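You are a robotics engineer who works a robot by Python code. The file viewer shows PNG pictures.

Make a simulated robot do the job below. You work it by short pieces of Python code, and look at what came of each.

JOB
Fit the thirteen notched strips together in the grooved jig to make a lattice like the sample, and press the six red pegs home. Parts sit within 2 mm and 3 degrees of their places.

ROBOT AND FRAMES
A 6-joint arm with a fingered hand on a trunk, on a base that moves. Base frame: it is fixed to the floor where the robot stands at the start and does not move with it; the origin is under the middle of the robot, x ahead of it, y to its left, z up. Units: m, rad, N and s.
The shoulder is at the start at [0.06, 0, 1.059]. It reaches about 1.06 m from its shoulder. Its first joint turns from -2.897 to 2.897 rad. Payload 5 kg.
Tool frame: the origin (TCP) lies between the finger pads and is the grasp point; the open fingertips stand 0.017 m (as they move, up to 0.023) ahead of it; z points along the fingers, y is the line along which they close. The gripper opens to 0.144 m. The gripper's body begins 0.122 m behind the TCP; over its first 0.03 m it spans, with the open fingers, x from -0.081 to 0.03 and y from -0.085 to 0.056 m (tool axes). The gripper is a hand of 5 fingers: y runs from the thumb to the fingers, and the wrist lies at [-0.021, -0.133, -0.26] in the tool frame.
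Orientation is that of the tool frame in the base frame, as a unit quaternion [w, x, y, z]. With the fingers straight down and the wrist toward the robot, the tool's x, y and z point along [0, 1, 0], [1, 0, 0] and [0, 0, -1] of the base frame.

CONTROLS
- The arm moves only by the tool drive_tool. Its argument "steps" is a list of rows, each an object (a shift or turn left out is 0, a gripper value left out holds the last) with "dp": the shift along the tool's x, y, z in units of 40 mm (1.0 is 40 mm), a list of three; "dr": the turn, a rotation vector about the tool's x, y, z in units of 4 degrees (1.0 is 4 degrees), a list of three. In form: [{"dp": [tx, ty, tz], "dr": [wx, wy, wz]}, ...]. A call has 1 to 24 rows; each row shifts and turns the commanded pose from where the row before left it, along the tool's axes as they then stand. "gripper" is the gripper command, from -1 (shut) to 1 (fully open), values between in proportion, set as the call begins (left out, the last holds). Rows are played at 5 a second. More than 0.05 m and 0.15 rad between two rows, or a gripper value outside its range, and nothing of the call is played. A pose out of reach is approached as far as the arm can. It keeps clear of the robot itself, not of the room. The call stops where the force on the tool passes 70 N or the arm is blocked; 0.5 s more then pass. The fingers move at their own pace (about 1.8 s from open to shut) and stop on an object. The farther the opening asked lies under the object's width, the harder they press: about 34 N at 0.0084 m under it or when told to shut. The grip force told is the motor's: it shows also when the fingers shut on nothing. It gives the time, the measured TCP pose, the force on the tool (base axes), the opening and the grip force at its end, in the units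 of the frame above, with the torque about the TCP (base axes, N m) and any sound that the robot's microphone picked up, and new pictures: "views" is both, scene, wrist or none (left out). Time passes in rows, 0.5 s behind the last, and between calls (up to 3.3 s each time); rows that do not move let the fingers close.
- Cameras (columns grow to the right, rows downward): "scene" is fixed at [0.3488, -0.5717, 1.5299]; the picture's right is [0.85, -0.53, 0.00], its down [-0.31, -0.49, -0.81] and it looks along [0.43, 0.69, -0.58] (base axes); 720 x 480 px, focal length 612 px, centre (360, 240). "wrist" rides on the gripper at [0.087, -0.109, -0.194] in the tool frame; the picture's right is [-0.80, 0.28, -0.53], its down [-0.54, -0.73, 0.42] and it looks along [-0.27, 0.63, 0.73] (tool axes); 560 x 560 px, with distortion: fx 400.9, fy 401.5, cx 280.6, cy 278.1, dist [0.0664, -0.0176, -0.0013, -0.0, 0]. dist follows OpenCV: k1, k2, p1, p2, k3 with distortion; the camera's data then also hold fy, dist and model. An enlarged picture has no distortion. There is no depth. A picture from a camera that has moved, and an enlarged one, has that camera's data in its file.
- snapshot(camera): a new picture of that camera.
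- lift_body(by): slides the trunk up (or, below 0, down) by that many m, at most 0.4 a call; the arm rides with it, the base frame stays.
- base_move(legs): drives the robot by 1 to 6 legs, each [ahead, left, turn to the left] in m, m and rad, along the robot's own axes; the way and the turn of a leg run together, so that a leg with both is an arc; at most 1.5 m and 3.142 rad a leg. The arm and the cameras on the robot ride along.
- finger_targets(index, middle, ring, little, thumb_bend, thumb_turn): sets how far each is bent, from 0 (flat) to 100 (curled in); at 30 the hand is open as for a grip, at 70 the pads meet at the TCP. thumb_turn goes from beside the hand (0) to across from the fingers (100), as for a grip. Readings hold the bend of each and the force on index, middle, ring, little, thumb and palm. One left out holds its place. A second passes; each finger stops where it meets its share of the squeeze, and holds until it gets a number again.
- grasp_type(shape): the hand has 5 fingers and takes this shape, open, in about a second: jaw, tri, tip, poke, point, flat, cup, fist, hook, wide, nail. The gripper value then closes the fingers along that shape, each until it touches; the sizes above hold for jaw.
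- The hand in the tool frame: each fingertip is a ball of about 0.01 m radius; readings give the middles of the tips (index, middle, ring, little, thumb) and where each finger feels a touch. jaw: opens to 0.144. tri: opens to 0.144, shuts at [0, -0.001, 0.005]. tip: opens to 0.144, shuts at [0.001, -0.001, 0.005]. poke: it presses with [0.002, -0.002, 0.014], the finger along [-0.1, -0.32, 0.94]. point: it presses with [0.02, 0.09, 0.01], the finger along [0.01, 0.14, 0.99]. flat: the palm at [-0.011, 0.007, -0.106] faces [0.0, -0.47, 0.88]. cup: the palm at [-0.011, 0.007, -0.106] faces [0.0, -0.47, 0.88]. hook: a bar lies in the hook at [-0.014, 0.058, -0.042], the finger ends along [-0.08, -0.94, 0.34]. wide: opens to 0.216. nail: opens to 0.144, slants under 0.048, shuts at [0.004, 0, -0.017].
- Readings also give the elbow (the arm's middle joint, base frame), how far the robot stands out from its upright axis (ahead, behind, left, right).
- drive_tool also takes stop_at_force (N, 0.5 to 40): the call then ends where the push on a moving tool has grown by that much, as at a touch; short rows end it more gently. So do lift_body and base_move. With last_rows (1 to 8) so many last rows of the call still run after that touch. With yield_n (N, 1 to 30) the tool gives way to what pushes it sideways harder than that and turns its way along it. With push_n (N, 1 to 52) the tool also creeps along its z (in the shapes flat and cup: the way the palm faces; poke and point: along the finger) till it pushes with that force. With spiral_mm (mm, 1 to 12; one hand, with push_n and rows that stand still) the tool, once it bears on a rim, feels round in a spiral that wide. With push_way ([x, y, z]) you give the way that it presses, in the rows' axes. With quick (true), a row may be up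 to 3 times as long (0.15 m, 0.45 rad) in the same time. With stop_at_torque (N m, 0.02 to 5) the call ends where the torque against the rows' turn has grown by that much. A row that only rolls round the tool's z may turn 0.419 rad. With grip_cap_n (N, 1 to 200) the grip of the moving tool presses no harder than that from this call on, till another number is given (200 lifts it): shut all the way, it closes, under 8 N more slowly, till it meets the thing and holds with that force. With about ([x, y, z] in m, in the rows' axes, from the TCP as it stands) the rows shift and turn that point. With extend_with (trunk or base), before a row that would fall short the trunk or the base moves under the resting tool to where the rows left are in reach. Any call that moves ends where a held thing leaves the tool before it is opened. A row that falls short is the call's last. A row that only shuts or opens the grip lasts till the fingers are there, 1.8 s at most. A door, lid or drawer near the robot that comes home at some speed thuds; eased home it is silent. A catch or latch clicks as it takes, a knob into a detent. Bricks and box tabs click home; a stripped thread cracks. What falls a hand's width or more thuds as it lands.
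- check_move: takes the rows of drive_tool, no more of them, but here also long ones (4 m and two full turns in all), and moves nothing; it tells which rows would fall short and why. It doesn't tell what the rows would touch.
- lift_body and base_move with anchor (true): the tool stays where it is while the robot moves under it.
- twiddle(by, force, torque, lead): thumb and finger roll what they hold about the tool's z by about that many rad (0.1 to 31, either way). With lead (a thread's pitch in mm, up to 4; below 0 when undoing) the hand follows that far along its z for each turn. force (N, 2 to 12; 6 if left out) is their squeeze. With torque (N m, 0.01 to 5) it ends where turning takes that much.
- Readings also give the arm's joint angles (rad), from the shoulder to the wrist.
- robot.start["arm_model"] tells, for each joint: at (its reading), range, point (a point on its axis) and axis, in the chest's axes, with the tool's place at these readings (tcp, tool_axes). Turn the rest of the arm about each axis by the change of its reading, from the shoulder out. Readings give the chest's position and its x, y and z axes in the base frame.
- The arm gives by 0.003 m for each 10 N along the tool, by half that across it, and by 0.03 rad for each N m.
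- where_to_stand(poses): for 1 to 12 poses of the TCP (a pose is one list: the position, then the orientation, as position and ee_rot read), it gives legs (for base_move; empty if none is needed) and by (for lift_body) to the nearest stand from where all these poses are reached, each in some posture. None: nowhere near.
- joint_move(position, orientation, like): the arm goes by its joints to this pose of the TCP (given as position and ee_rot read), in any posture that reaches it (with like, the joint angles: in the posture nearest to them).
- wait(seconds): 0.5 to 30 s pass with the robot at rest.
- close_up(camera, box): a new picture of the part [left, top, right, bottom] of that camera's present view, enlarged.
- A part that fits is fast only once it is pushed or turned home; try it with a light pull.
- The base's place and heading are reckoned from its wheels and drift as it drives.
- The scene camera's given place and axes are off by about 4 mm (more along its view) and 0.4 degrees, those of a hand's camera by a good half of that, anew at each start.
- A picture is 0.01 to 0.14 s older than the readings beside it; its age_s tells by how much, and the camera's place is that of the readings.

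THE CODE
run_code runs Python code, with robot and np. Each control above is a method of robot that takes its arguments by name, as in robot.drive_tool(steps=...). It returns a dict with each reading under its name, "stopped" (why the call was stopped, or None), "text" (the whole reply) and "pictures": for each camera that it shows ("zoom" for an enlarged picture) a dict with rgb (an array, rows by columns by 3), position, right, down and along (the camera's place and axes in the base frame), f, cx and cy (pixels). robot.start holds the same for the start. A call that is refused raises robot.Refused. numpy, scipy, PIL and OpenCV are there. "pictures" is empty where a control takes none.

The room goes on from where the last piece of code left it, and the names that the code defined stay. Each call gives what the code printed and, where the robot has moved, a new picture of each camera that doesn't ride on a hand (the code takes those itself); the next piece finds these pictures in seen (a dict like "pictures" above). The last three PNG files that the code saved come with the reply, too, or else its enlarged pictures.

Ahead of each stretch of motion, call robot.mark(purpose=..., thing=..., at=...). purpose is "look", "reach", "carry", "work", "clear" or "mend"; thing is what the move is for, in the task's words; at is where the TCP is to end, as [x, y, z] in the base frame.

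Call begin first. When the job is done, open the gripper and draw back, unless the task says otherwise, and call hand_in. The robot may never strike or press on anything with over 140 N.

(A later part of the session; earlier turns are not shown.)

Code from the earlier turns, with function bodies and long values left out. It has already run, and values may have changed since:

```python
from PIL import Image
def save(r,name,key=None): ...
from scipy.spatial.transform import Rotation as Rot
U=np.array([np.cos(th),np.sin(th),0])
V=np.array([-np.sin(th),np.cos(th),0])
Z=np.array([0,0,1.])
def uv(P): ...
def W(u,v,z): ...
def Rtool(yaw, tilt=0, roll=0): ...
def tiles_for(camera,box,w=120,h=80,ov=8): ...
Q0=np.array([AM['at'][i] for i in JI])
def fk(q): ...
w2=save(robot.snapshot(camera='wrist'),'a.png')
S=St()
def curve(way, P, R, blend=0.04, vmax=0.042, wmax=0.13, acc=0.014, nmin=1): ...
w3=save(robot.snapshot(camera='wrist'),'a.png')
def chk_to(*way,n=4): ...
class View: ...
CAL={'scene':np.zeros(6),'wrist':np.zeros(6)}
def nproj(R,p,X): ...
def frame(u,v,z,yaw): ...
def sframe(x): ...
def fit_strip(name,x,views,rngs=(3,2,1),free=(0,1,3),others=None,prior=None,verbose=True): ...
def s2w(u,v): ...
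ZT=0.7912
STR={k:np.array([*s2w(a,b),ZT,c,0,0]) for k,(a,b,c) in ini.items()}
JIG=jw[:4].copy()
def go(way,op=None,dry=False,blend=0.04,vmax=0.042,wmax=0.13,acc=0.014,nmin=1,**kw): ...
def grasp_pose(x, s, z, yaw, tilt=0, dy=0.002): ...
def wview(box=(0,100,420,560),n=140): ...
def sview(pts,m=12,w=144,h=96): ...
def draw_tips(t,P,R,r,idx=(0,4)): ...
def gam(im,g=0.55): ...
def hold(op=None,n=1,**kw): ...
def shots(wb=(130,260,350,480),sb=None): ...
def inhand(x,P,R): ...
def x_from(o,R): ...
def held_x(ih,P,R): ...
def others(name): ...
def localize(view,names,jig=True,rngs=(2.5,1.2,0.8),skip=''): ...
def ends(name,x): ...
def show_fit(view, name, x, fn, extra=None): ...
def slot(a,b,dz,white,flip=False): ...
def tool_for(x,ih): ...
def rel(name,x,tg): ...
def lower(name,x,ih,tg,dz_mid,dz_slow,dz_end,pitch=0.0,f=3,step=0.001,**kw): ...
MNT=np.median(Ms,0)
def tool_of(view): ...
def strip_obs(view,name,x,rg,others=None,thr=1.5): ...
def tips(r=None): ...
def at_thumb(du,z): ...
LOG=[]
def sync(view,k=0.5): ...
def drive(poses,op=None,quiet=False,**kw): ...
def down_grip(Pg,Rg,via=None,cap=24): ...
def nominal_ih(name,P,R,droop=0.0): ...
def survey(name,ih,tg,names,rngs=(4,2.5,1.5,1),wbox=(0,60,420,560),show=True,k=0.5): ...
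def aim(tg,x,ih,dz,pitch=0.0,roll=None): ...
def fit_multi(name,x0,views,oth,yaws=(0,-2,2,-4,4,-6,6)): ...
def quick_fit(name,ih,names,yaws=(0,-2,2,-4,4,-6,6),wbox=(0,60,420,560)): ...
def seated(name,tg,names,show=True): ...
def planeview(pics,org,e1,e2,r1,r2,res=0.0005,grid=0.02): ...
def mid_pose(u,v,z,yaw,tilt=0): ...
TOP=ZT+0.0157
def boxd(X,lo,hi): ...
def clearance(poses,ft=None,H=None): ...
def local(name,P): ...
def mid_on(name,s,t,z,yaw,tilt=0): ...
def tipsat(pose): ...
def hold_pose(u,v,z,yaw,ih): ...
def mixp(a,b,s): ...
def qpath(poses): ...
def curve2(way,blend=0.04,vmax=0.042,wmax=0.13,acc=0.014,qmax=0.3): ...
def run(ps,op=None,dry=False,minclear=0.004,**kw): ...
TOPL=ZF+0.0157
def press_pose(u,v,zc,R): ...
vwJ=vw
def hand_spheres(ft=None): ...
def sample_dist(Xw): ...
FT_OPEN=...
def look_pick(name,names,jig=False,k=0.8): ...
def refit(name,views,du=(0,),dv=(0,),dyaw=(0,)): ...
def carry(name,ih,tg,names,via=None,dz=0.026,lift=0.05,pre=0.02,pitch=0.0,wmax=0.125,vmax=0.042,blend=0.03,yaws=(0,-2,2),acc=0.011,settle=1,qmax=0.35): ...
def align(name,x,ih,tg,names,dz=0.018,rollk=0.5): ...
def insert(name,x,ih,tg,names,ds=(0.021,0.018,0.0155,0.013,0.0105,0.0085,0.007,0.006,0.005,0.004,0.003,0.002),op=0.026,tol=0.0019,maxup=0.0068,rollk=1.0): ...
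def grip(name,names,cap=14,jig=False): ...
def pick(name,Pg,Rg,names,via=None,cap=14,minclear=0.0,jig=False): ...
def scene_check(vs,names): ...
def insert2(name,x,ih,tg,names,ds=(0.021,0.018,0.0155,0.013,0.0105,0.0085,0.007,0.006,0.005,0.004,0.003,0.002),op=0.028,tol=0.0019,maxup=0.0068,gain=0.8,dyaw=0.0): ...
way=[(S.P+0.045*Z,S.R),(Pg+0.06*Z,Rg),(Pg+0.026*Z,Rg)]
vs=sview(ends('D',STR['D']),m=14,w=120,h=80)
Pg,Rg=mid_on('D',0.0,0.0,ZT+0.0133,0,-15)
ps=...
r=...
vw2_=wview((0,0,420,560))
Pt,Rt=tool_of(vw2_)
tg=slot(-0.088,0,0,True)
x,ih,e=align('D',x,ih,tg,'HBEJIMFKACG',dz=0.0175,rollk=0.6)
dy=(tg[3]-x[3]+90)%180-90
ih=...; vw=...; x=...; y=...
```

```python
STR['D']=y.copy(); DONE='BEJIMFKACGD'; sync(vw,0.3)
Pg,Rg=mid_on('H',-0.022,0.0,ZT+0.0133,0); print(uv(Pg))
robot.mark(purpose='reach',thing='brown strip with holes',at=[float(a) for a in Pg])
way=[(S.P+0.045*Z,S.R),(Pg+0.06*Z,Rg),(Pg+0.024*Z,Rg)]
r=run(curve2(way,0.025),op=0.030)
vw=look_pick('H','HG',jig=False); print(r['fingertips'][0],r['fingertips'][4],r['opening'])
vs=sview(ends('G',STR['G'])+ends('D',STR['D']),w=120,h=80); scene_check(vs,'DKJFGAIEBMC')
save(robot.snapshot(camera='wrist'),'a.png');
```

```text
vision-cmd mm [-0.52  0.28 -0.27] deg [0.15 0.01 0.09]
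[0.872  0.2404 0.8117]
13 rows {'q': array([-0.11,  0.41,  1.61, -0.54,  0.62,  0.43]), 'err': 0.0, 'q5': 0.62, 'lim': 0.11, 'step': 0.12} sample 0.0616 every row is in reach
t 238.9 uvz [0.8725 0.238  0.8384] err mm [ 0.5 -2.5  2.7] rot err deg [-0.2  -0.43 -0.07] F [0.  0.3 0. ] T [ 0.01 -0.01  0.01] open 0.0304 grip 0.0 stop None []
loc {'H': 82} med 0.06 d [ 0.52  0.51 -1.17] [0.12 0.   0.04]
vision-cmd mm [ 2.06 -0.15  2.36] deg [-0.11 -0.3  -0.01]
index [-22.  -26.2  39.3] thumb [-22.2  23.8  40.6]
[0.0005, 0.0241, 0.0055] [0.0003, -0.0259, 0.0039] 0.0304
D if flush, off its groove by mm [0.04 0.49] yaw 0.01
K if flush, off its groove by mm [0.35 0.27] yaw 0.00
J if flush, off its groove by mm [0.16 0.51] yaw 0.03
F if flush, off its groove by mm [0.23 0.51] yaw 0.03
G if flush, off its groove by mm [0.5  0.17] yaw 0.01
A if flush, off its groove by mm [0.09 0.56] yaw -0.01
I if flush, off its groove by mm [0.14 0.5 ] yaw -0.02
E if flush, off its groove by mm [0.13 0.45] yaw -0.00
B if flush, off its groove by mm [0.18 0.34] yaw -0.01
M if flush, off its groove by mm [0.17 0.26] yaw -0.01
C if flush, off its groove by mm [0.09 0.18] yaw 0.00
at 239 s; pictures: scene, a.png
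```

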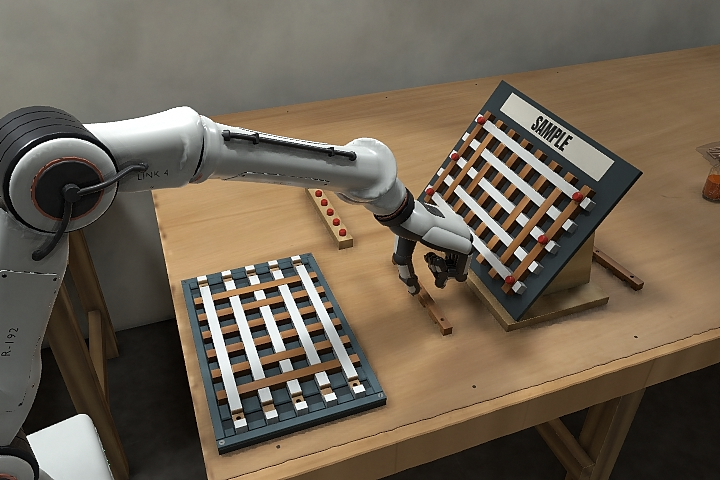

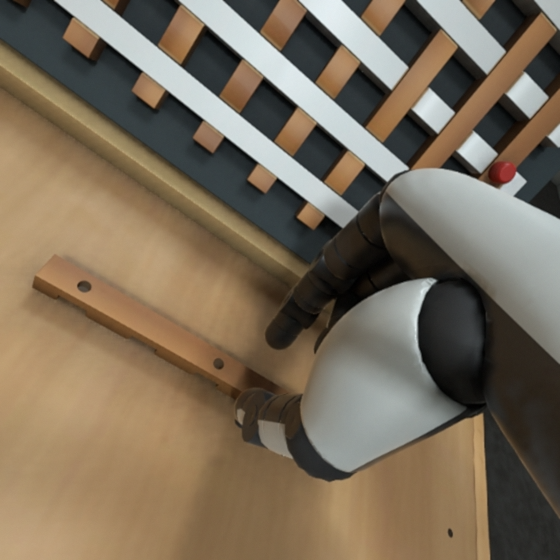

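```python
r=run(curve([(Pg+0.012*Z,Rg),(Pg+0.004*Z,Rg)],S.P,S.R,vmax=0.005,acc=0.005,wmax=0.04,blend=0.004)+[(Pg+(0.004-0.001*k)*Z,Rg) for k in range(1,9)],stop_at_force=2.5); print('touch',r.get('touch'),r['opening'],r['grasp_force'])
vw=look_pick('H','H',False,k=0.5); assert tool_of(vw)[0][2]<Pg[2]+0.0018
def grip_only(name,vw,cap=14):
    r=hold(0.0,n=1,grip_cap_n=cap)
    if r['grasp_force']<3: r=hold(None,n=2)
    print(r['touch'],r['finger forces']); assert r['grasp_force']>3
    v2=wview((0,0,420,560)); v2.d=vw.d; Pt,Rt=tool_of(v2); y=STR[name].copy(); o,R=sframe(y); y[:2]+=uv(R[:,1]*((Pt-o)@R[:,1]))[:2]
    y=fit_strip(name,y,[v2],rngs=(4,2.5,1.5,1)); return inhand(y,Pt,Rt)
ih=grip_only('H',vw); print(ih)
tg=slot(0.0001,0.1542,0,False)
robot.mark(purpose='carry',thing='brown strip with holes to the leftmost groove',at=[float(a) for a in tool_for(tg,ih)[0]])
x,ih=carry('H',ih,tg,'BEJIMFKACGD',lift=0.06,pre=0.02,pitch=-0.6,blend=0.025,settle=2)
```

```text
13 rows {'q': array([-0.12,  0.44,  1.64, -0.56,  0.56,  0.5 ]), 'err': 0.0, 'q5': 0.56, 'lim': 0.93, 'step': 0.01} sample 0.0521 every row is in reach
t 241.7 uvz [0.8715 0.2375 0.813 ] err mm [-0.6 -3.   0. ] rot err deg [-0.1   0.23 -0.15] F [-0.5 -0.2  1.1] T [ 0.01 -0.06 -0.01] open 0.0293 grip 0.0 stop stopped in row 11: the force on the tool changed by as much as was asked; the commanded pose now lies on the row's line, as far along as the tool got []
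touch [[0.0052, 0.0271, 0.0181], None, None, None, None] 0.0293 0.0
loc {'H': 82} med 0.04 d [ 0.63 -0.13  0.18] [-0.02 -0.11  0.01]
vision-cmd mm [ 0.11 -1.53 -1.49] deg [-0.09  0.08 -0.03]
index [-22.9 -25.1  12. ] thumb [-23.5  25.8  14.3]
t 243.2 uvz [0.8713 0.2374 0.8126] err mm [-0.8 -2.3  0.3] rot err deg [-0.06  0.19 -0.14] F [0.1 0.8 1.7] T [ 0.01 -0.03 -0.01] open 0.0128 grip 14.3 stop None []
[[0.0018, 0.0082, 0.0068], None, None, None, [0.0, -0.0091, 0.0034]] [14.8, 0.0, 0.0, 0.1, 13.3, 0.0]
H [ 0.8706  0.2628  0.7934 91.7383  0.      0.    ] [(72, 0.02)]
(array([ 0.0239, -0.0013,  0.0178]), array([[ 0.9995, -0.0308, -0.0018],
       [-0.0308, -0.9995, -0.0016],
       [-0.0018,  0.0017, -1.    ]]))
strip to sample 0.094
20 rows {'q': array([-0.75,  0.5 ,  1.44, -1.11,  2.17,  1.84]), 'err': 0.0, 'q5': 0.57, 'lim': 0.65, 'step': 0.23} sample 0.0597 every row is in reach
t 247.9 uvz [0.568  0.3972 0.85  ] err mm [-1.7 -0.2  1. ] rot err deg [-0.16 -0.08 -0.38] F [-0.6  0.4 -0.6] T [-0.05  0.01  0.  ] open 0.0103 grip 14.2 stop None []
loc {'B': 38, 'E': 34, 'J': 88, 'I': 36, 'M': 43, 'F': 84, 'K': 63, 'A': 35, 'C': 40, 'G': 86, 'D': 26, 'jig': 15} med 0.18 d [ 1.69  0.22 -0.21] [-0.04  0.11  0.  ]
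best 145 of 180 [ 0.5932  0.3981  0.8311 -2.3852  0.8443  3.1998]
off target (along, across, up) mm: end0 [-0.45  4.15 27.31] end1 [-0.62 -3.94 24.08] roll 3.20
vision-cmd mm [-0.44  0.43  0.28] deg [-0.18  0.16 -0.37]
grip 12.3 12.3 ih [23.9 -1.2 18.3]
at 248 s; pictures: scene, a.png, b.png
```

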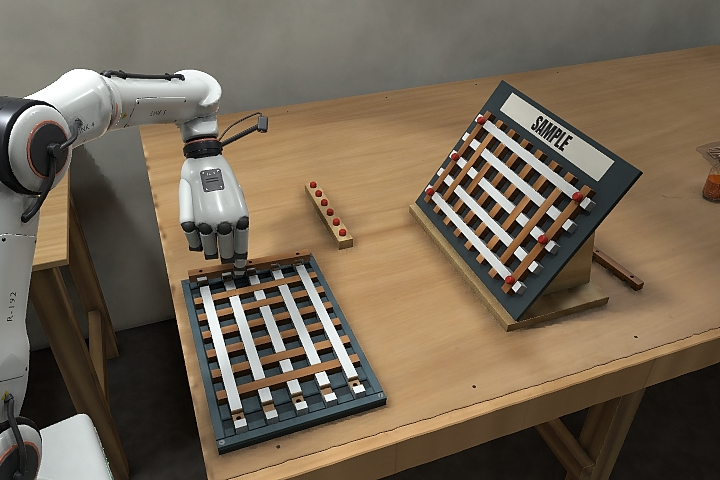

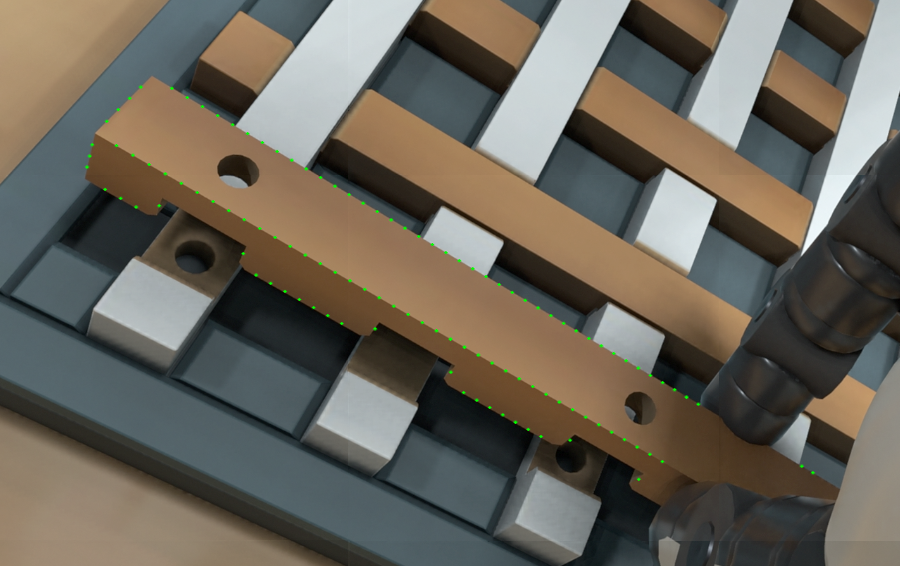

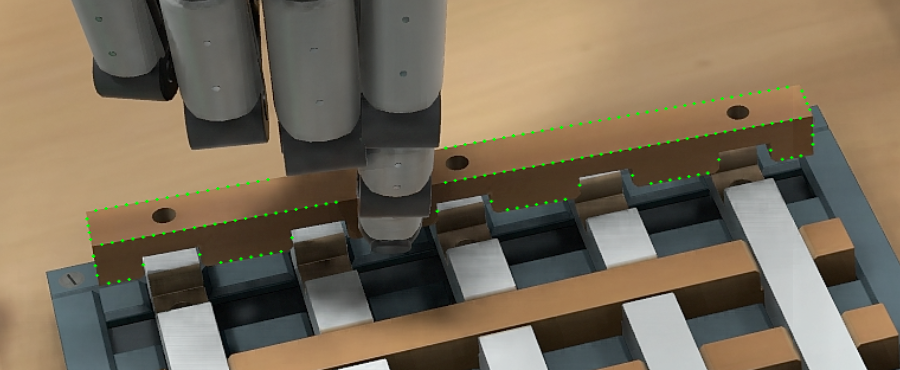

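```python
x,ih,e=align('H',x,ih,tg,'BEJIMFKACGD',dz=0.0175,rollk=0.5)
dy=(tg[3]-x[3]+90)%180-90; print('yaw to go',dy)
if e<0.003: x,ih,y,vw=insert2('H',x,ih,tg,'BEJIMFKACGD',op=0.027,dyaw=0.7*dy if abs(dy)>0.25 else 0)
```

```text
7 rows {'q': array([-0.77,  0.51,  1.45, -1.13,  2.17,  1.84]), 'err': 0.0, 'q5': 2.17, 'lim': 0.68, 'step': 0.0} sample 0.343 every row is in reach
t 249.8 uvz [0.5676 0.3973 0.8411] err mm [-2.  -0.1  0.4] rot err deg [ 0.31 -0.11  0.18] F [ 0.1  0.4 -0.1] T [-0.01  0.02  0.01] open 0.0108 grip 14.1 stop None []
loc {'B': 35, 'E': 34, 'J': 87, 'I': 35, 'M': 41, 'F': 86, 'K': 58, 'A': 34, 'C': 38, 'G': 92, 'D': 17, 'jig': 15} med 0.18 d [ 1.33  0.94 -0.75] [-0.14  0.07  0.05]
best 134 of 181 [ 0.5928  0.3989  0.8217  0.2035 -0.0384  1.7971]
off target (along, across, up) mm: end0 [-0.99  0.06 16.27] end1 [-0.99  1.73 16.42] roll 1.80
vision-cmd mm [-0.96  0.32 -1.69] deg [ 0.19 -0.07  0.29]
yaw to go -0.4339168093894159
10 rows {'q': array([-0.77,  0.52,  1.47, -1.1 ,  2.12,  1.88]), 'err': 0.0, 'q5': 2.12, 'lim': 0.7, 'step': 0.01} sample 0.3371 every row is in reach
t 251.9 uvz [0.5699 0.3963 0.8308] err mm [ 0.2 -0.6  0. ] rot err deg [ 0.08  0.03 -0.27] F [-0.5  0.1 -1.1] T [ 0.    0.03 -0.02] open 0.0109 grip 13.8 stop stopped in row 8: the force on the tool changed by as much as was asked; the commanded pose now lies on the row's line, as far along as the tool got []
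[[0.001, 0.0066, 0.0063], None, None, None, [0.0015, -0.0089, 0.0036]]
loc {'B': 35, 'E': 34, 'J': 88, 'I': 33, 'M': 41, 'F': 88, 'K': 48, 'A': 32, 'C': 47, 'G': 94, 'D': 18} med 0.14 d [ 1.54  1.   -0.89] [-0.1   0.01  0.02]
best 130 of 161 [ 0.5939  0.398   0.8115 -0.003   1.0393  1.4777]
off target (along, across, up) mm: end0 [ 0.18 -0.43  8.12] end1 [0.14 0.54 4.13] roll 1.48
vision-cmd mm [-0.01  0.1  -1.25] deg [-0.05 -0.04  0.01]
t 253.4 uvz [0.57   0.3964 0.8311] err mm [ 0.3 -0.5  0.9] rot err deg [ 0.11 -0.06 -0.15] F [-0.  -0.4 -0.5] T [0.01 0.   0.04] open 0.0286 grip 0.1 stop None []
loc {'B': 35, 'E': 34, 'J': 86, 'I': 33, 'M': 41, 'F': 89, 'K': 49, 'A': 31, 'C': 42, 'G': 83, 'D': 14} med 0.12 d [ 1.3   1.31 -0.99] [-0.15 -0.04  0.03]
H [ 0.5935  0.3979  0.8058 -0.0486  0.0463 -0.1296] [(60, 0.04), (76, 0.09)]
off target (along, across, up) mm: end0 [-0.27 -0.4   0.51] end1 [-0.27  0.3   0.34] roll -0.13
at 253 s; pictures: scene, a.png, b.png
```

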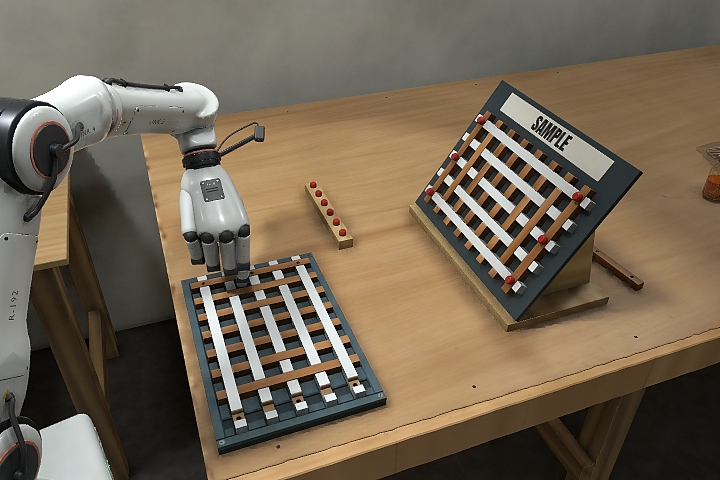

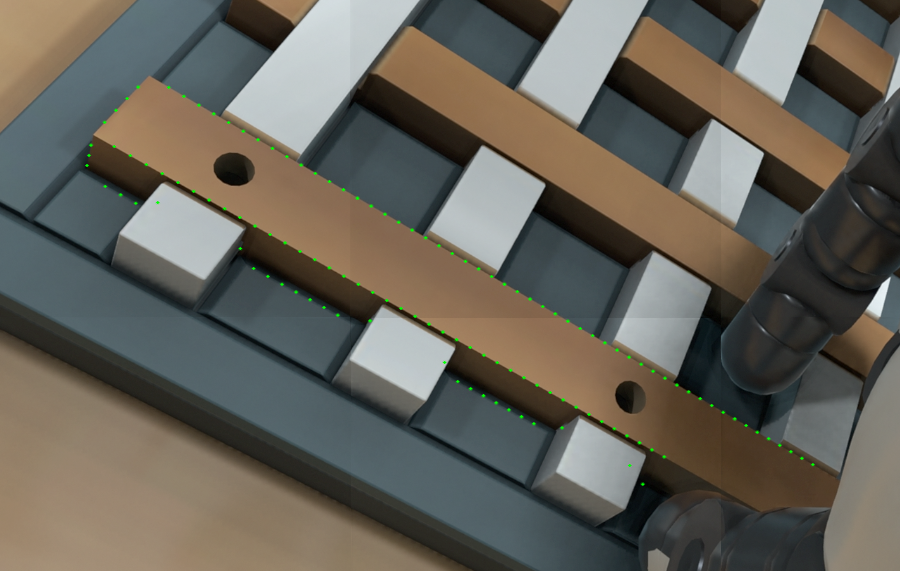

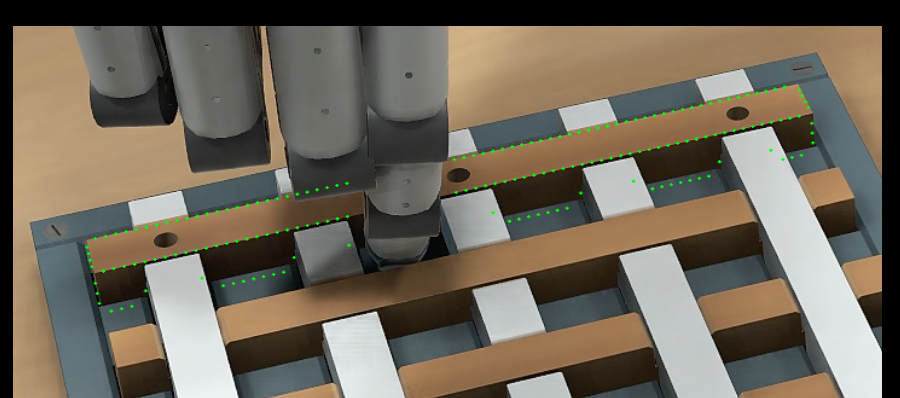

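```python
STR['H']=y.copy(); DONE='BEJIMFKACGDH'; vwH=vw
vL=View('scene',tiles_for('scene',[570,235,660,305]),None)
STR['L']=np.array([1.248,0.242,ZT,96.1,0,0]); STR['L']=fit_strip('L',STR['L'],[vL],rngs=(2,1.2,0.8)); show_fit(vL,'L',STR['L'],'a.png')
oL,RL=sframe(STR['L']); print('end',uv(oL-0.11*RL[:,0]),'hole',uv(oL-0.088*RL[:,0]))
def point_spheres(tip=(0.02,0.0885,0.0),thumb=(0.0,-0.02,-0.04)):
    A=np.array; L=[]; tip=A(tip)
    def chain(pts,r):
        for a,b in zip(pts[:-1],pts[1:]):
            for s in np.linspace(0,1,6): L.append(np.r_[A(a)+(A(b)-A(a))*s,r])
    chain([tip,tip+A([0,-0.004,-0.028]),[0.02,0.073,-0.062],[0.018,0.042,-0.11]],0.0115)
    chain([thumb,[0,-0.045,-0.06],[0,-0.055,-0.11]],0.015)
    for x,z,k in ((-0.016,-0.052,1),(-0.044,-0.065,2),(-0.07,-0.085,3)): chain([FT_OPEN[k],[x,0.012,z],[x,0.042,z],[x,0.042,-0.115]],0.012)
    for x in (-0.055,-0.025,0.005): chain([[x,0.025,-0.125],[x*0.6-0.008,-0.06,-0.175]],0.03)
    chain([[-0.021,-0.07,-0.18],[-0.021,-0.133,-0.26]],0.05); L.append([-0.021,-0.133,-0.26,0.065]); L.append([0.087,-0.109,-0.194,0.027])
    return np.array(L)
HP=point_spheres(); tipT=np.array([0.02,0.0885,0.0]); WR=np.array([-0.021,-0.133,-0.26])
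def evalp(ang,tipW,sh,H=HP,tipT=tipT):
    R=Rtool(*ang); P=tipW-R@tipT; X=P+H[:,:3]@R.T
    return (sample_dist(X)-H[:,3]).min(),(X[6:,2]-H[6:,3]-ZT).min(),np.linalg.norm(uv(P+R@WR)[:2]-sh)
from scipy.optimize import differential_evolution
for s_ in (-0.102,-0.088):
    tipW=oL+s_*RL[:,0]; tipW[2]=TOP+0.0095
    for sh in [(0.206,0.041),(0.221,-0.03),(0.24,0.01)]:
        def cost(a):
            c,t,d=evalp(a,tipW,np.array(sh)); return -min(c,t-0.008,0.05)+10*max(0,d-0.745)
        o=differential_evolution(cost,[(-40,70),(-60,60),(-60,10)],seed=0,maxiter=25,popsize=10,tol=1e-3)
        print(s_,sh,o.x.round(1),np.round(evalp(o.x,tipW,np.array(sh)),4))
```

```text
L [ 1.2482  0.2419  0.7934 95.8995  0.      0.    ] [(75, 0.06)]
end [1.2595 0.1325 0.7934] hole [1.2573 0.1544 0.7934]
-0.102 (0.206, 0.041) [-19.   43.8 -10.1] [-0.0066  0.0016  0.7449]
-0.102 (0.221, -0.03) [ 36.7 -46.9 -22.4] [0.0124 0.0204 0.745 ]
-0.102 (0.24, 0.01) [ 48.9 -49.4 -17.1] [0.0211 0.0295 0.7448]
-0.088 (0.206, 0.041) [  8.9  -2.3 -27.3] [-0.0113 -0.0033  0.745 ]
-0.088 (0.221, -0.03) [ 35.  -43.5 -26.9] [0.0047 0.0127 0.745 ]
-0.088 (0.24, 0.01) [ 44.4 -44.1 -22.5] [0.0122 0.0209 0.745 ]
at 253 s; pictures: a.png
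```

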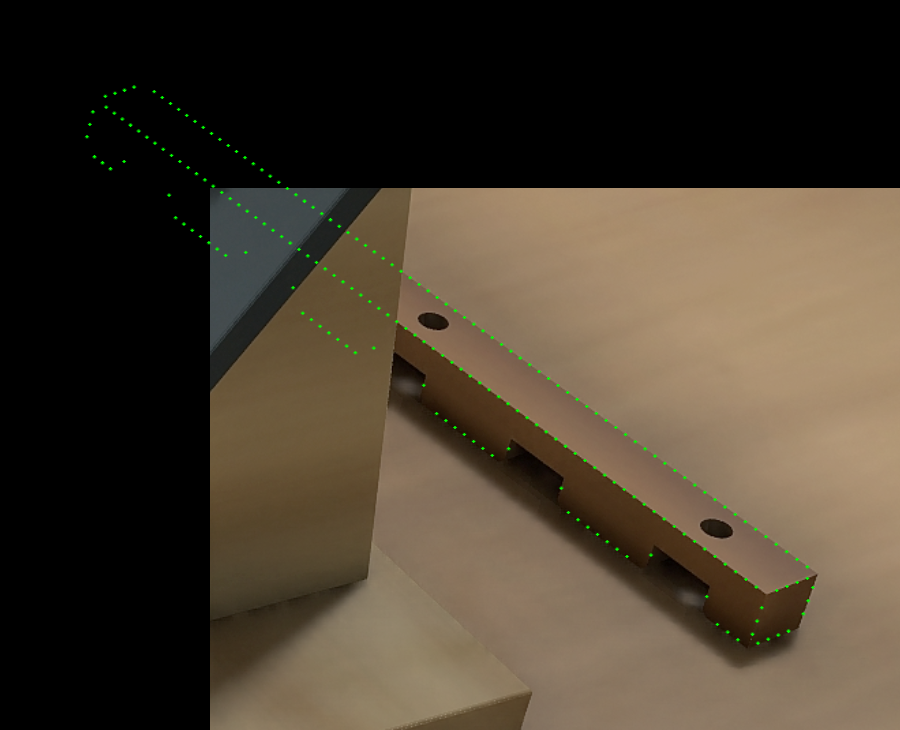

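```python
import os,glob,json
fs=sorted(glob.glob('*_zoom.png'),key=lambda f:int(f.split('_')[0])); print(len(fs),fs[-3:]); print(Image.open(fs[-3]).info)
save(robot.snapshot(camera='wrist'),'a.png');
```

```text
0 []
Traceback (most recent call last):
  File "code107", line 3, in <module>
    fs=sorted(glob.glob('*_zoom.png'),key=lambda f:int(f.split('_')[0])); print(len(fs),fs[-3:]); print(Image.open(fs[-3]).info)
                                                                                                                   ~~^^^^
IndexError: list index out of range
at 253 s; pictures: none, as the robot has not moved
```

```python
wn=save(robot.snapshot(camera='wrist'),'a.png')
Image.fromarray(planeview(vwJ.pics(),0.03*Z,U,V,(-0.1,1.1),(-0.7,0.5),res=0.0015,grid=0.1)).save('b.png')
Image.fromarray(planeview([w3,w2],0.03*Z,U,V,(-0.1,1.1),(-0.7,0.5),res=0.0015,grid=0.1)).save('c.png')
print(uv(np.array(S.r['chest position'])))
```

```text
[0.1452 0.0299 0.9277]
at 253 s; pictures: a.png, b.png, c.png
```

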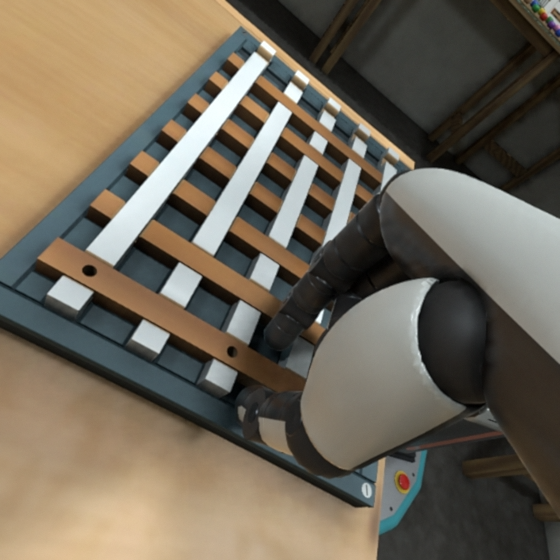

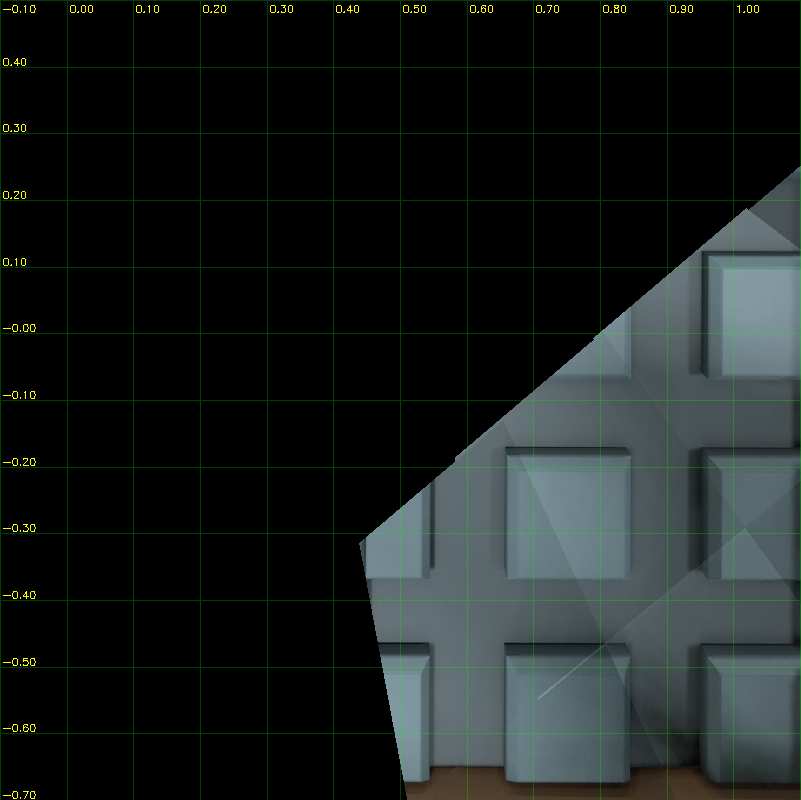

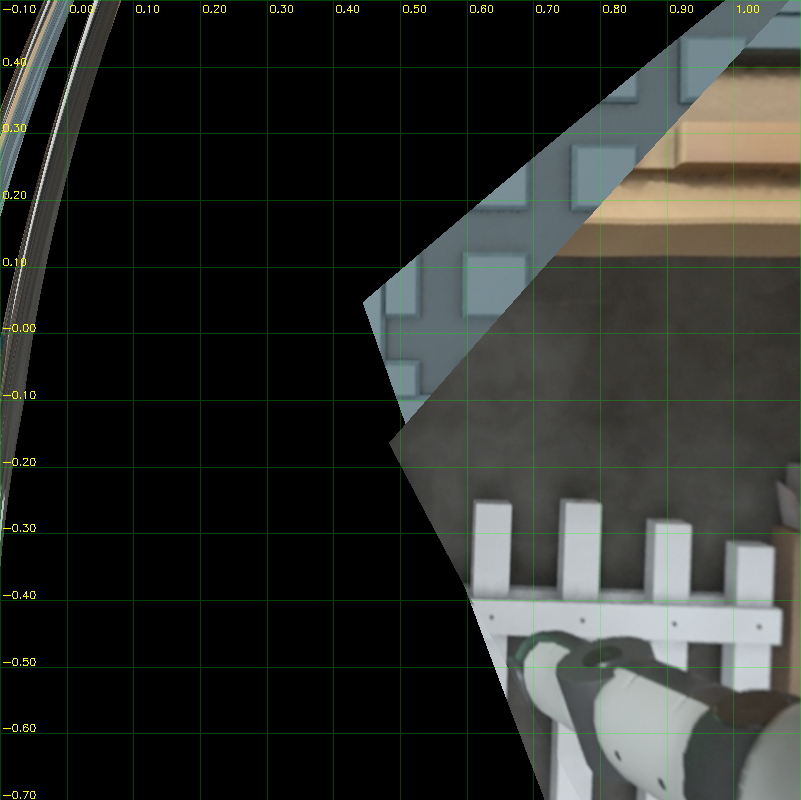

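```python
ent=[l for l in LOG if abs(l[0]-230.4)<0.2][0]; Pt,Rt=ent[3],ent[4]
Rm=Rot.from_rotvec(MNT[3:]).as_matrix(); pm=MNT[:3]+Rm@CAL['wrist'][:3]; Rm=Rm@Rot.from_rotvec(CAL['wrist'][3:]).as_matrix(); Rc=Rt@Rm; pc=Pt+Rt@pm
oJ,RJ=frame(*JIG)
K3=np.array([oJ+RJ@np.array([0.0,0.154,-0.0027+0.008]),oJ+RJ@np.array([-0.118,-0.1845,0.002]),W(0.872,0.1747,TOP)]); Kp=np.array([(329,66),(752,719),(739,128)],float)
q=nproj(Rc,pc,K3)[0]; A_=np.zeros((6,3)); A_[0::2,0]=q[:,0];A_[1::2,0]=q[:,1];A_[0::2,1]=1;A_[1::2,2]=1; sol=np.linalg.lstsq(A_,Kp.ravel(),rcond=None)[0]; print(sol,(A_@sol-Kp.ravel()).round(1),uv(pc))
def bp(px,py,z):
    d=Rc@np.array([(px-sol[1])/sol[0],(py-sol[2])/sol[0],1]); return uv(pc+d*(z-pc[2])/d[2]).round(3)
for z in (0.15,0.2,0.25,0.3):
    pts=[bp(*p,z) for p in [(172,660),(230,657),(310,675),(375,720),(400,760)]]; print('ring',z,[round(float(np.hypot(p[0]-0.145,p[1]-0.029)),3) for p in pts],pts[0],pts[-1])
for z in (0.0,0.05,0.1): print('fence',z,bp(412,693,z),bp(397,730,z),bp(498,668,z),bp(540,687,z))
for z in (0.0,0.05,0.1,0.3,0.5,0.65): print('leg',z,bp(242,600,z),bp(222,630,z),bp(172,612,z),bp(172,565,z),bp(360,597,z),bp(200,517,z))
```

```text
[637.3664 603.9932 333.4336] [ 0.7 -0.9 -0.8  0.4  0.2  0.5] [0.3977 0.38   1.0154]
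ring 0.15 [0.311, 0.319, 0.331, 0.346, 0.351] [0.436 0.14  0.15 ] [ 0.429 -0.178  0.15 ]
ring 0.2 [0.315, 0.319, 0.324, 0.331, 0.331] [0.434 0.154 0.2  ] [ 0.427 -0.145  0.2  ]
ring 0.25 [0.319, 0.32, 0.32, 0.319, 0.315] [0.432 0.168 0.25 ] [ 0.426 -0.113  0.25 ]
ring 0.3 [0.323, 0.322, 0.317, 0.308, 0.3] [0.429 0.182 0.3  ] [ 0.424 -0.081  0.3  ]
fence 0.0 [ 0.52  -0.247  0.   ] [ 0.468 -0.248  0.   ] [ 0.609 -0.392  0.   ] [ 0.614 -0.5    0.   ]
fence 0.05 [ 0.514 -0.216  0.05 ] [ 0.464 -0.217  0.05 ] [ 0.598 -0.354  0.05 ] [ 0.603 -0.456  0.05 ]
fence 0.1 [ 0.508 -0.186  0.1  ] [ 0.461 -0.187  0.1  ] [ 0.588 -0.316  0.1  ] [ 0.593 -0.413  0.1  ]
leg 0.0 [0.534 0.064 0.   ] [0.493 0.065 0.   ] [0.489 0.132 0.   ] [0.535 0.167 0.   ] [ 0.605 -0.092  0.   ] [0.6   0.174 0.   ]
leg 0.05 [0.527 0.079 0.05 ] [0.488 0.081 0.05 ] [0.484 0.145 0.05 ] [0.529 0.177 0.05 ] [ 0.595 -0.068  0.05 ] [0.59  0.184 0.05 ]
leg 0.1 [0.52  0.095 0.1  ] [0.484 0.096 0.1  ] [0.48  0.157 0.1  ] [0.522 0.188 0.1  ] [ 0.585 -0.045  0.1  ] [0.58  0.194 0.1  ]
leg 0.3 [0.494 0.157 0.3  ] [0.465 0.158 0.3  ] [0.462 0.206 0.3  ] [0.495 0.23  0.3  ] [0.544 0.048 0.3  ] [0.54  0.235 0.3  ]
leg 0.5 [0.467 0.219 0.5  ] [0.446 0.22  0.5  ] [0.444 0.254 0.5  ] [0.468 0.272 0.5  ] [0.503 0.141 0.5  ] [0.5   0.275 0.5  ]
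leg 0.65 [0.447 0.266 0.65 ] [0.432 0.267 0.65 ] [0.43  0.291 0.65 ] [0.447 0.303 0.65 ] [0.472 0.21  0.65 ] [0.47  0.306 0.65 ]
at 253 s; pictures: none, as the robot has not moved
```

```python
for q3 in (0.05,0.3,0.5,0.8):
    q=Q0.copy(); q[2]=q3; p,R,ax,pt=fk(q); print(q3,round(np.linalg.norm(pt[4]-pt[1]),4),round(np.linalg.norm(p+R@WR-pt[1]),4))
for s_ in (-0.101,-0.088):
  tipW=oL+s_*RL[:,0]; tipW[2]=TOP+0.0095
  for sh in [(0.206,0.041),(0.221,-0.032)]:
    for xm in (0.3,0.55,0.9):
        def cost(a):
            c,t,d=evalp(a,tipW,np.array(sh)); dn=-Rtool(*a)[2]
            return -min(c,t-0.008,0.05)+10*max(0,d-0.754)+max(0,abs(dn[0])-xm)
        o=differential_evolution(cost,[(-40,70),(-60,60),(-60,10)],seed=1,maxiter=30,popsize=10,tol=1e-3)
        R=Rtool(*o.x); print(s_,sh,xm,o.x.round(1),np.round(evalp(o.x,tipW,np.array(sh)),4),'down in tool',(-R[2]).round(2),'wrist',uv(tipW-R@tipT+R@WR).round(3))
```

```text
0.05 0.7657 0.7657
0.3 0.7671 0.7672
0.5 0.7597 0.7597
0.8 0.7344 0.7344
-0.101 (0.206, 0.041) 0.3 [  5.3   5.7 -22.9] [-0.0053  0.0029  0.754 ] down in tool [-0.1  -0.39  0.92] wrist [0.96  0.058 0.967]
-0.101 (0.206, 0.041) 0.55 [  5.2   5.7 -22.9] [-0.0053  0.0029  0.754 ] down in tool [-0.1  -0.39  0.92] wrist [0.96  0.058 0.967]
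-0.101 (0.206, 0.041) 0.9 [-21.2  43.4  -5.5] [-0.0005  0.0075  0.754 ] down in tool [-0.69 -0.07  0.72] wrist [0.96  0.05  0.963]
-0.101 (0.221, -0.032) 0.3 [  6.9   9.3 -20. ] [-0.0007  0.0074  0.754 ] down in tool [-0.16 -0.34  0.93] wrist [0.972 0.039 0.978]
-0.101 (0.221, -0.032) 0.55 [ 31.3 -32.5 -23. ] [0.0082 0.0162 0.754 ] down in tool [ 0.54 -0.33  0.78] wrist [0.973 0.023 0.969]
-0.101 (0.221, -0.032) 0.9 [  6.9   9.3 -20.1] [-0.0007  0.0073  0.754 ] down in tool [-0.16 -0.34  0.93] wrist [0.972 0.038 0.978]
-0.088 (0.206, 0.041) 0.3 [ 10.6  -0.5 -24.8] [-0.0071  0.0012  0.754 ] down in tool [ 0.01 -0.42  0.91] wrist [0.96  0.058 0.962]
-0.088 (0.206, 0.041) 0.55 [ 10.6  -0.2 -24.8] [-0.007  0.001  0.754] down in tool [ 0.   -0.42  0.91] wrist [0.96  0.057 0.962]
-0.088 (0.206, 0.041) 0.9 [ 34.4 -45.8 -26.5] [0.0015 0.0096 0.754 ] down in tool [ 0.72 -0.31  0.62] wrist [0.96  0.032 0.941]
-0.088 (0.221, -0.032) 0.3 [ 22.8 -15.9 -24.5] [-0.0007  0.0074  0.754 ] down in tool [ 0.27 -0.4   0.88] wrist [0.972 0.035 0.969]
-0.088 (0.221, -0.032) 0.55 [ 29.9 -29.  -24. ] [0.0052 0.0132 0.754 ] down in tool [ 0.48 -0.36  0.8 ] wrist [0.972 0.032 0.967]
-0.088 (0.221, -0.032) 0.9 [-14.8  42.7  -5.2] [0.001  0.0092 0.7538] down in tool [-0.68 -0.07  0.73] wrist [0.972 0.031 0.966]
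at 253 s; pictures: none, as the robot has not moved
```

```python
import inspect
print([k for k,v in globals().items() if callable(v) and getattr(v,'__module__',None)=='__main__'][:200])
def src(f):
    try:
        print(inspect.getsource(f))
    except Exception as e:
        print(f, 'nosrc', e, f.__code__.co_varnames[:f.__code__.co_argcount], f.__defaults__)
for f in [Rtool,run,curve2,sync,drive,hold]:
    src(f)
print(S.r['text'])
```

```text
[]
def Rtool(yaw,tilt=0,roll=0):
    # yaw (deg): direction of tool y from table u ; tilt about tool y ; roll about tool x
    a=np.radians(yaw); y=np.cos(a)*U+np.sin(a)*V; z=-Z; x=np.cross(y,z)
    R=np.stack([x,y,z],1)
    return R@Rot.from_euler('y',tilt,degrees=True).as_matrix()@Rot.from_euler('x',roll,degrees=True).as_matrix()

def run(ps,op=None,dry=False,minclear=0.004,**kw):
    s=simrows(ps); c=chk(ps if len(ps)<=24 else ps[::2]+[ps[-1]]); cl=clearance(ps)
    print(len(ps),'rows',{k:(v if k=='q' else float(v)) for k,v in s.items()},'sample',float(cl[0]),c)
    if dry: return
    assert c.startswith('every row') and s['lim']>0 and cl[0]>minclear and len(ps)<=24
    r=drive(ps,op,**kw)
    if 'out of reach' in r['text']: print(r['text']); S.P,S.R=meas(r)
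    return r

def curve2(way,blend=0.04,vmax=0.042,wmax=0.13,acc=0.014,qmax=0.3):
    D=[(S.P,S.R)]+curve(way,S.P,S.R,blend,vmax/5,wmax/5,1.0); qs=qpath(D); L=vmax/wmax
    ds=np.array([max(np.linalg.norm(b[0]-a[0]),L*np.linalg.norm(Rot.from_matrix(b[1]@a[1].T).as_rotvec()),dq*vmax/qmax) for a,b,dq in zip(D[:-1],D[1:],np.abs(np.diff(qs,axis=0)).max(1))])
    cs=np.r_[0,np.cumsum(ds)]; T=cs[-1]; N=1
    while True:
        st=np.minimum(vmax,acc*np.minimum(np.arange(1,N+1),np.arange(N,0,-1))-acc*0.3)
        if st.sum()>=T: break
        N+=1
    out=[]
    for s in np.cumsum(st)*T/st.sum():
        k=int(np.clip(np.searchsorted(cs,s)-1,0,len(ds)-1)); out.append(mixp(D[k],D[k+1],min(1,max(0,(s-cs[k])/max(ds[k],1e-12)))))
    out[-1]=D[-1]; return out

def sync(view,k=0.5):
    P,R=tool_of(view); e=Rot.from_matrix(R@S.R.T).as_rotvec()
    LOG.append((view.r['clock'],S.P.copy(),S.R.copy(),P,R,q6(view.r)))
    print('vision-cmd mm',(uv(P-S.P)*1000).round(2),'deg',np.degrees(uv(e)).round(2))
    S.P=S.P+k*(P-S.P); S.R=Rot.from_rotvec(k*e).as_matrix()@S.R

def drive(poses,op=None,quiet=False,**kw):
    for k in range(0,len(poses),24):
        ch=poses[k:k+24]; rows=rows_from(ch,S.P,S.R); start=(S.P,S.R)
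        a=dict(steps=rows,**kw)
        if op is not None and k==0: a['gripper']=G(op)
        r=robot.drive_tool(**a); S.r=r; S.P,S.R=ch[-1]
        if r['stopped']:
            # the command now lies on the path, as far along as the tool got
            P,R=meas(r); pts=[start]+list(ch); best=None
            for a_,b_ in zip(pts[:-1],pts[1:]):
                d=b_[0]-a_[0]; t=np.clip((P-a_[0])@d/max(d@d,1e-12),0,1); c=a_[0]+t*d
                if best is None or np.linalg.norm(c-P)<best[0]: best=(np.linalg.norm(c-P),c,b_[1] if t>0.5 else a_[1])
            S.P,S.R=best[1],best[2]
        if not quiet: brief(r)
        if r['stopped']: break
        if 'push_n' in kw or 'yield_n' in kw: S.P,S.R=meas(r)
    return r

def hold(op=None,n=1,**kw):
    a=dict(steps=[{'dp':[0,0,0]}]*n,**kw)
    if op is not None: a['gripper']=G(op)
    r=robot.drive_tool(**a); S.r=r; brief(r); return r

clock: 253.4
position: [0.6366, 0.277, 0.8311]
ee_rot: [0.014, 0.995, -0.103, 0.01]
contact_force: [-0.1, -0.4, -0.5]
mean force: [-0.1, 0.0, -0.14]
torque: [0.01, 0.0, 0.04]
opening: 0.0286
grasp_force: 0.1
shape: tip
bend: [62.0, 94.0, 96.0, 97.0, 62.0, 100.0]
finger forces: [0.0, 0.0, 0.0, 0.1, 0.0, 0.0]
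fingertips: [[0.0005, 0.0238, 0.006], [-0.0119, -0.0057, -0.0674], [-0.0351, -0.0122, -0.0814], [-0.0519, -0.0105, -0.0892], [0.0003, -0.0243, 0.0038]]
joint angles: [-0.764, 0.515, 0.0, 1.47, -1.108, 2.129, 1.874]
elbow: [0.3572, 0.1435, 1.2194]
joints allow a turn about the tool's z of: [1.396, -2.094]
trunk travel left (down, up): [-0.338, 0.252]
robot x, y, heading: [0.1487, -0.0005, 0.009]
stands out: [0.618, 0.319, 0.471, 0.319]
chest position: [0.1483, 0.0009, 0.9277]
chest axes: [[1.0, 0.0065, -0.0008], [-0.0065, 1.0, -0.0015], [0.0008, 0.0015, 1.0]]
at 253 s; pictures: none, as the robot has not moved
```

```python
import types
fn=[k for k,v in globals().items() if isinstance(v,types.FunctionType)]
print(fn)
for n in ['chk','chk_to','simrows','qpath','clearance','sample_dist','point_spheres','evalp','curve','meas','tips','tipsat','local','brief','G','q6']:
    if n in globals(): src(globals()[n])
```

```text
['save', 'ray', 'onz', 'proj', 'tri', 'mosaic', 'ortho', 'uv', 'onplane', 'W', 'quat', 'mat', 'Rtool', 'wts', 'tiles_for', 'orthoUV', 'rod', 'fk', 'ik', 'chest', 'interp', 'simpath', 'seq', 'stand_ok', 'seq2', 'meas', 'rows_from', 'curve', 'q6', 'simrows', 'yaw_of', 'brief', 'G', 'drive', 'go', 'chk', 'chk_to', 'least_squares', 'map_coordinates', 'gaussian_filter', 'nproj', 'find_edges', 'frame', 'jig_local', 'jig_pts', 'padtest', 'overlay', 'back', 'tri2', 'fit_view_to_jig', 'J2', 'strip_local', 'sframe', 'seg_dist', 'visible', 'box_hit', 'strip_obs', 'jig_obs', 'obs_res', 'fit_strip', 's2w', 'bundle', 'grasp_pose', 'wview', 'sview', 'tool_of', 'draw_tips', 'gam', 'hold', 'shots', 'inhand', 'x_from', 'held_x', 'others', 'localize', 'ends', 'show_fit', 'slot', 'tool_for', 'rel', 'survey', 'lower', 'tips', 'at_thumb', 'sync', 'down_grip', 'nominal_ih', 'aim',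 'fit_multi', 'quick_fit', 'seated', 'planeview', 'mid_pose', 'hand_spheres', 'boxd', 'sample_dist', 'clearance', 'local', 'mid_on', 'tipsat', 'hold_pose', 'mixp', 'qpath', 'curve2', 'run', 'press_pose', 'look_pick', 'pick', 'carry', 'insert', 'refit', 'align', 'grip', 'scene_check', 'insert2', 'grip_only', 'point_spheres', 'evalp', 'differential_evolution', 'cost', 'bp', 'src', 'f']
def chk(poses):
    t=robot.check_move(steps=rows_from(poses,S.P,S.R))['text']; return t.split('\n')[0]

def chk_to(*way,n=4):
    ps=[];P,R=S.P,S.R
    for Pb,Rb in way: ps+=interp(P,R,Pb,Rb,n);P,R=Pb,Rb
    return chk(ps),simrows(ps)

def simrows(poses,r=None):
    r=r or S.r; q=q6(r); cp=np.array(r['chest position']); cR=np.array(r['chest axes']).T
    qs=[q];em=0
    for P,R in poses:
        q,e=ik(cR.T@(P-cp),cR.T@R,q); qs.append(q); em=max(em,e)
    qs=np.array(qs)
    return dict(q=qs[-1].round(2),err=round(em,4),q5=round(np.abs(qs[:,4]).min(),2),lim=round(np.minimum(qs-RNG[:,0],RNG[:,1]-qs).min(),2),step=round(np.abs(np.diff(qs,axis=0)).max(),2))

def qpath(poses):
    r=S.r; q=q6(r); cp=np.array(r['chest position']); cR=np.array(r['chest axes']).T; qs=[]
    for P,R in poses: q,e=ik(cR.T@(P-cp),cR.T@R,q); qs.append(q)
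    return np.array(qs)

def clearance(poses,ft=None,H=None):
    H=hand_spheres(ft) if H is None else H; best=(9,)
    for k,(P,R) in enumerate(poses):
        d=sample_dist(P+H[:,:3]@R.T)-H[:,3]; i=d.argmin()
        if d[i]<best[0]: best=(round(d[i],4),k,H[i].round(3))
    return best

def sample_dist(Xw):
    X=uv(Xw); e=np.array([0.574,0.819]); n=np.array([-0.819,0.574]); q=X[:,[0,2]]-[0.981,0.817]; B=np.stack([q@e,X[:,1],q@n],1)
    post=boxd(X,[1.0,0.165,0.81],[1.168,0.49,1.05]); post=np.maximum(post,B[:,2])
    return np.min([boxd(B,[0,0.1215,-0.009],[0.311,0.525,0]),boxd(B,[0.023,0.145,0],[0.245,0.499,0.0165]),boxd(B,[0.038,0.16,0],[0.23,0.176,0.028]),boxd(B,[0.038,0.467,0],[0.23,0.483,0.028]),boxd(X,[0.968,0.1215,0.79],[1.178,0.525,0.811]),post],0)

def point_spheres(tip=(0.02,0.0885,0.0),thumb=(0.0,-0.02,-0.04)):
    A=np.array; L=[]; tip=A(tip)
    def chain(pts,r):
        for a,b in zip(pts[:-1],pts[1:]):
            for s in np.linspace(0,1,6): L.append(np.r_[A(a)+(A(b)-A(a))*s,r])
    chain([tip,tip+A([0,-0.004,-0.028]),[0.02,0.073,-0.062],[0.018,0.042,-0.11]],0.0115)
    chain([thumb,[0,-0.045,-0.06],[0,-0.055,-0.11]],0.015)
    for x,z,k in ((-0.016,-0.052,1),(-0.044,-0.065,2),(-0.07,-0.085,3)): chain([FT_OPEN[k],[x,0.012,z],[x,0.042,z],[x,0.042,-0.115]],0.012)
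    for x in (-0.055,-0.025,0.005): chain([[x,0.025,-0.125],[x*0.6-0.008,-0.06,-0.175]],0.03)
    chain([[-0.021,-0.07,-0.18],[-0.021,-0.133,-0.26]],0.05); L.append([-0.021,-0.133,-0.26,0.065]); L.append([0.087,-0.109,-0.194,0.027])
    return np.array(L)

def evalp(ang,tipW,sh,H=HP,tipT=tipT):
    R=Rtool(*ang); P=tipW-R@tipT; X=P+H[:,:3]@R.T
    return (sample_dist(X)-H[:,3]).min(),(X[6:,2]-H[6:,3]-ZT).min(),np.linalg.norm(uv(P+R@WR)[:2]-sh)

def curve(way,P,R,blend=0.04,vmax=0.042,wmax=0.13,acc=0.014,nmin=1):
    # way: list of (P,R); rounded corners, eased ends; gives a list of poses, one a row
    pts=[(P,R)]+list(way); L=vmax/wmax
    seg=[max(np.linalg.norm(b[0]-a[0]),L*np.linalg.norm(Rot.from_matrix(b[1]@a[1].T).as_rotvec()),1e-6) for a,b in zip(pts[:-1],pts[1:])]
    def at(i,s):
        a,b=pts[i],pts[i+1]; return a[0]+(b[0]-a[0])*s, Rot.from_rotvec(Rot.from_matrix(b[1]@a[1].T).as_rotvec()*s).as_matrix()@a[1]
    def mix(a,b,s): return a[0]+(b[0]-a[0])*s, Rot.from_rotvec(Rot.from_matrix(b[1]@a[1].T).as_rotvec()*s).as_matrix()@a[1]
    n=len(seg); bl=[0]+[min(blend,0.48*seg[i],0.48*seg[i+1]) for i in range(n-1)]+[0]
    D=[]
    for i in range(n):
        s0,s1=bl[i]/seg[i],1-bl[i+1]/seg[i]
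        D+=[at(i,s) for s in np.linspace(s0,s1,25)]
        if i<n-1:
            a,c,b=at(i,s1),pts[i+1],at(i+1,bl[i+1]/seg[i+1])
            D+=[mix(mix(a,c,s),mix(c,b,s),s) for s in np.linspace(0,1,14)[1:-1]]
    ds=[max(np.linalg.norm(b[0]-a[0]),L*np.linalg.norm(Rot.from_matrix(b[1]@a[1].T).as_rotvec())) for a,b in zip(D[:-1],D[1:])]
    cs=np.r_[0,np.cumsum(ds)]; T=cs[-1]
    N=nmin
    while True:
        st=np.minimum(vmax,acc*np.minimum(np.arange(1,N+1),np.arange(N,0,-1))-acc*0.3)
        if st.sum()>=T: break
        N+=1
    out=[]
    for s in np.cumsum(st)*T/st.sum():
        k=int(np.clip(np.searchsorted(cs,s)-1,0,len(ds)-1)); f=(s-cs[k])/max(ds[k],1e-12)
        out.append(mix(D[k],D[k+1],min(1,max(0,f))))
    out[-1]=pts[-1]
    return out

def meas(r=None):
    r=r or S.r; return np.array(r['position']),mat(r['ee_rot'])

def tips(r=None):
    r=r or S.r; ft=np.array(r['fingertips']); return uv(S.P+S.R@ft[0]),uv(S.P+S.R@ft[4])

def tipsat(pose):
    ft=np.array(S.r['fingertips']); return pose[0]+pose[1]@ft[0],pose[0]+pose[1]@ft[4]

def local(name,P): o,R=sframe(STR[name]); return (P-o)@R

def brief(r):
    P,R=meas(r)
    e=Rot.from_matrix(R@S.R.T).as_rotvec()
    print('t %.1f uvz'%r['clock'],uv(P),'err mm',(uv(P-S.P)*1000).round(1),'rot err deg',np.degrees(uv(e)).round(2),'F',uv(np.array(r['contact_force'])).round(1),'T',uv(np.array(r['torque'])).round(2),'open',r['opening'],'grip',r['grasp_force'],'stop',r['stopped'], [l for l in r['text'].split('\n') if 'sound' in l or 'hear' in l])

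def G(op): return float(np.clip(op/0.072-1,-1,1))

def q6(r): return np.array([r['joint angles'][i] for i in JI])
at 253 s; pictures: none, as the robot has not moved
```

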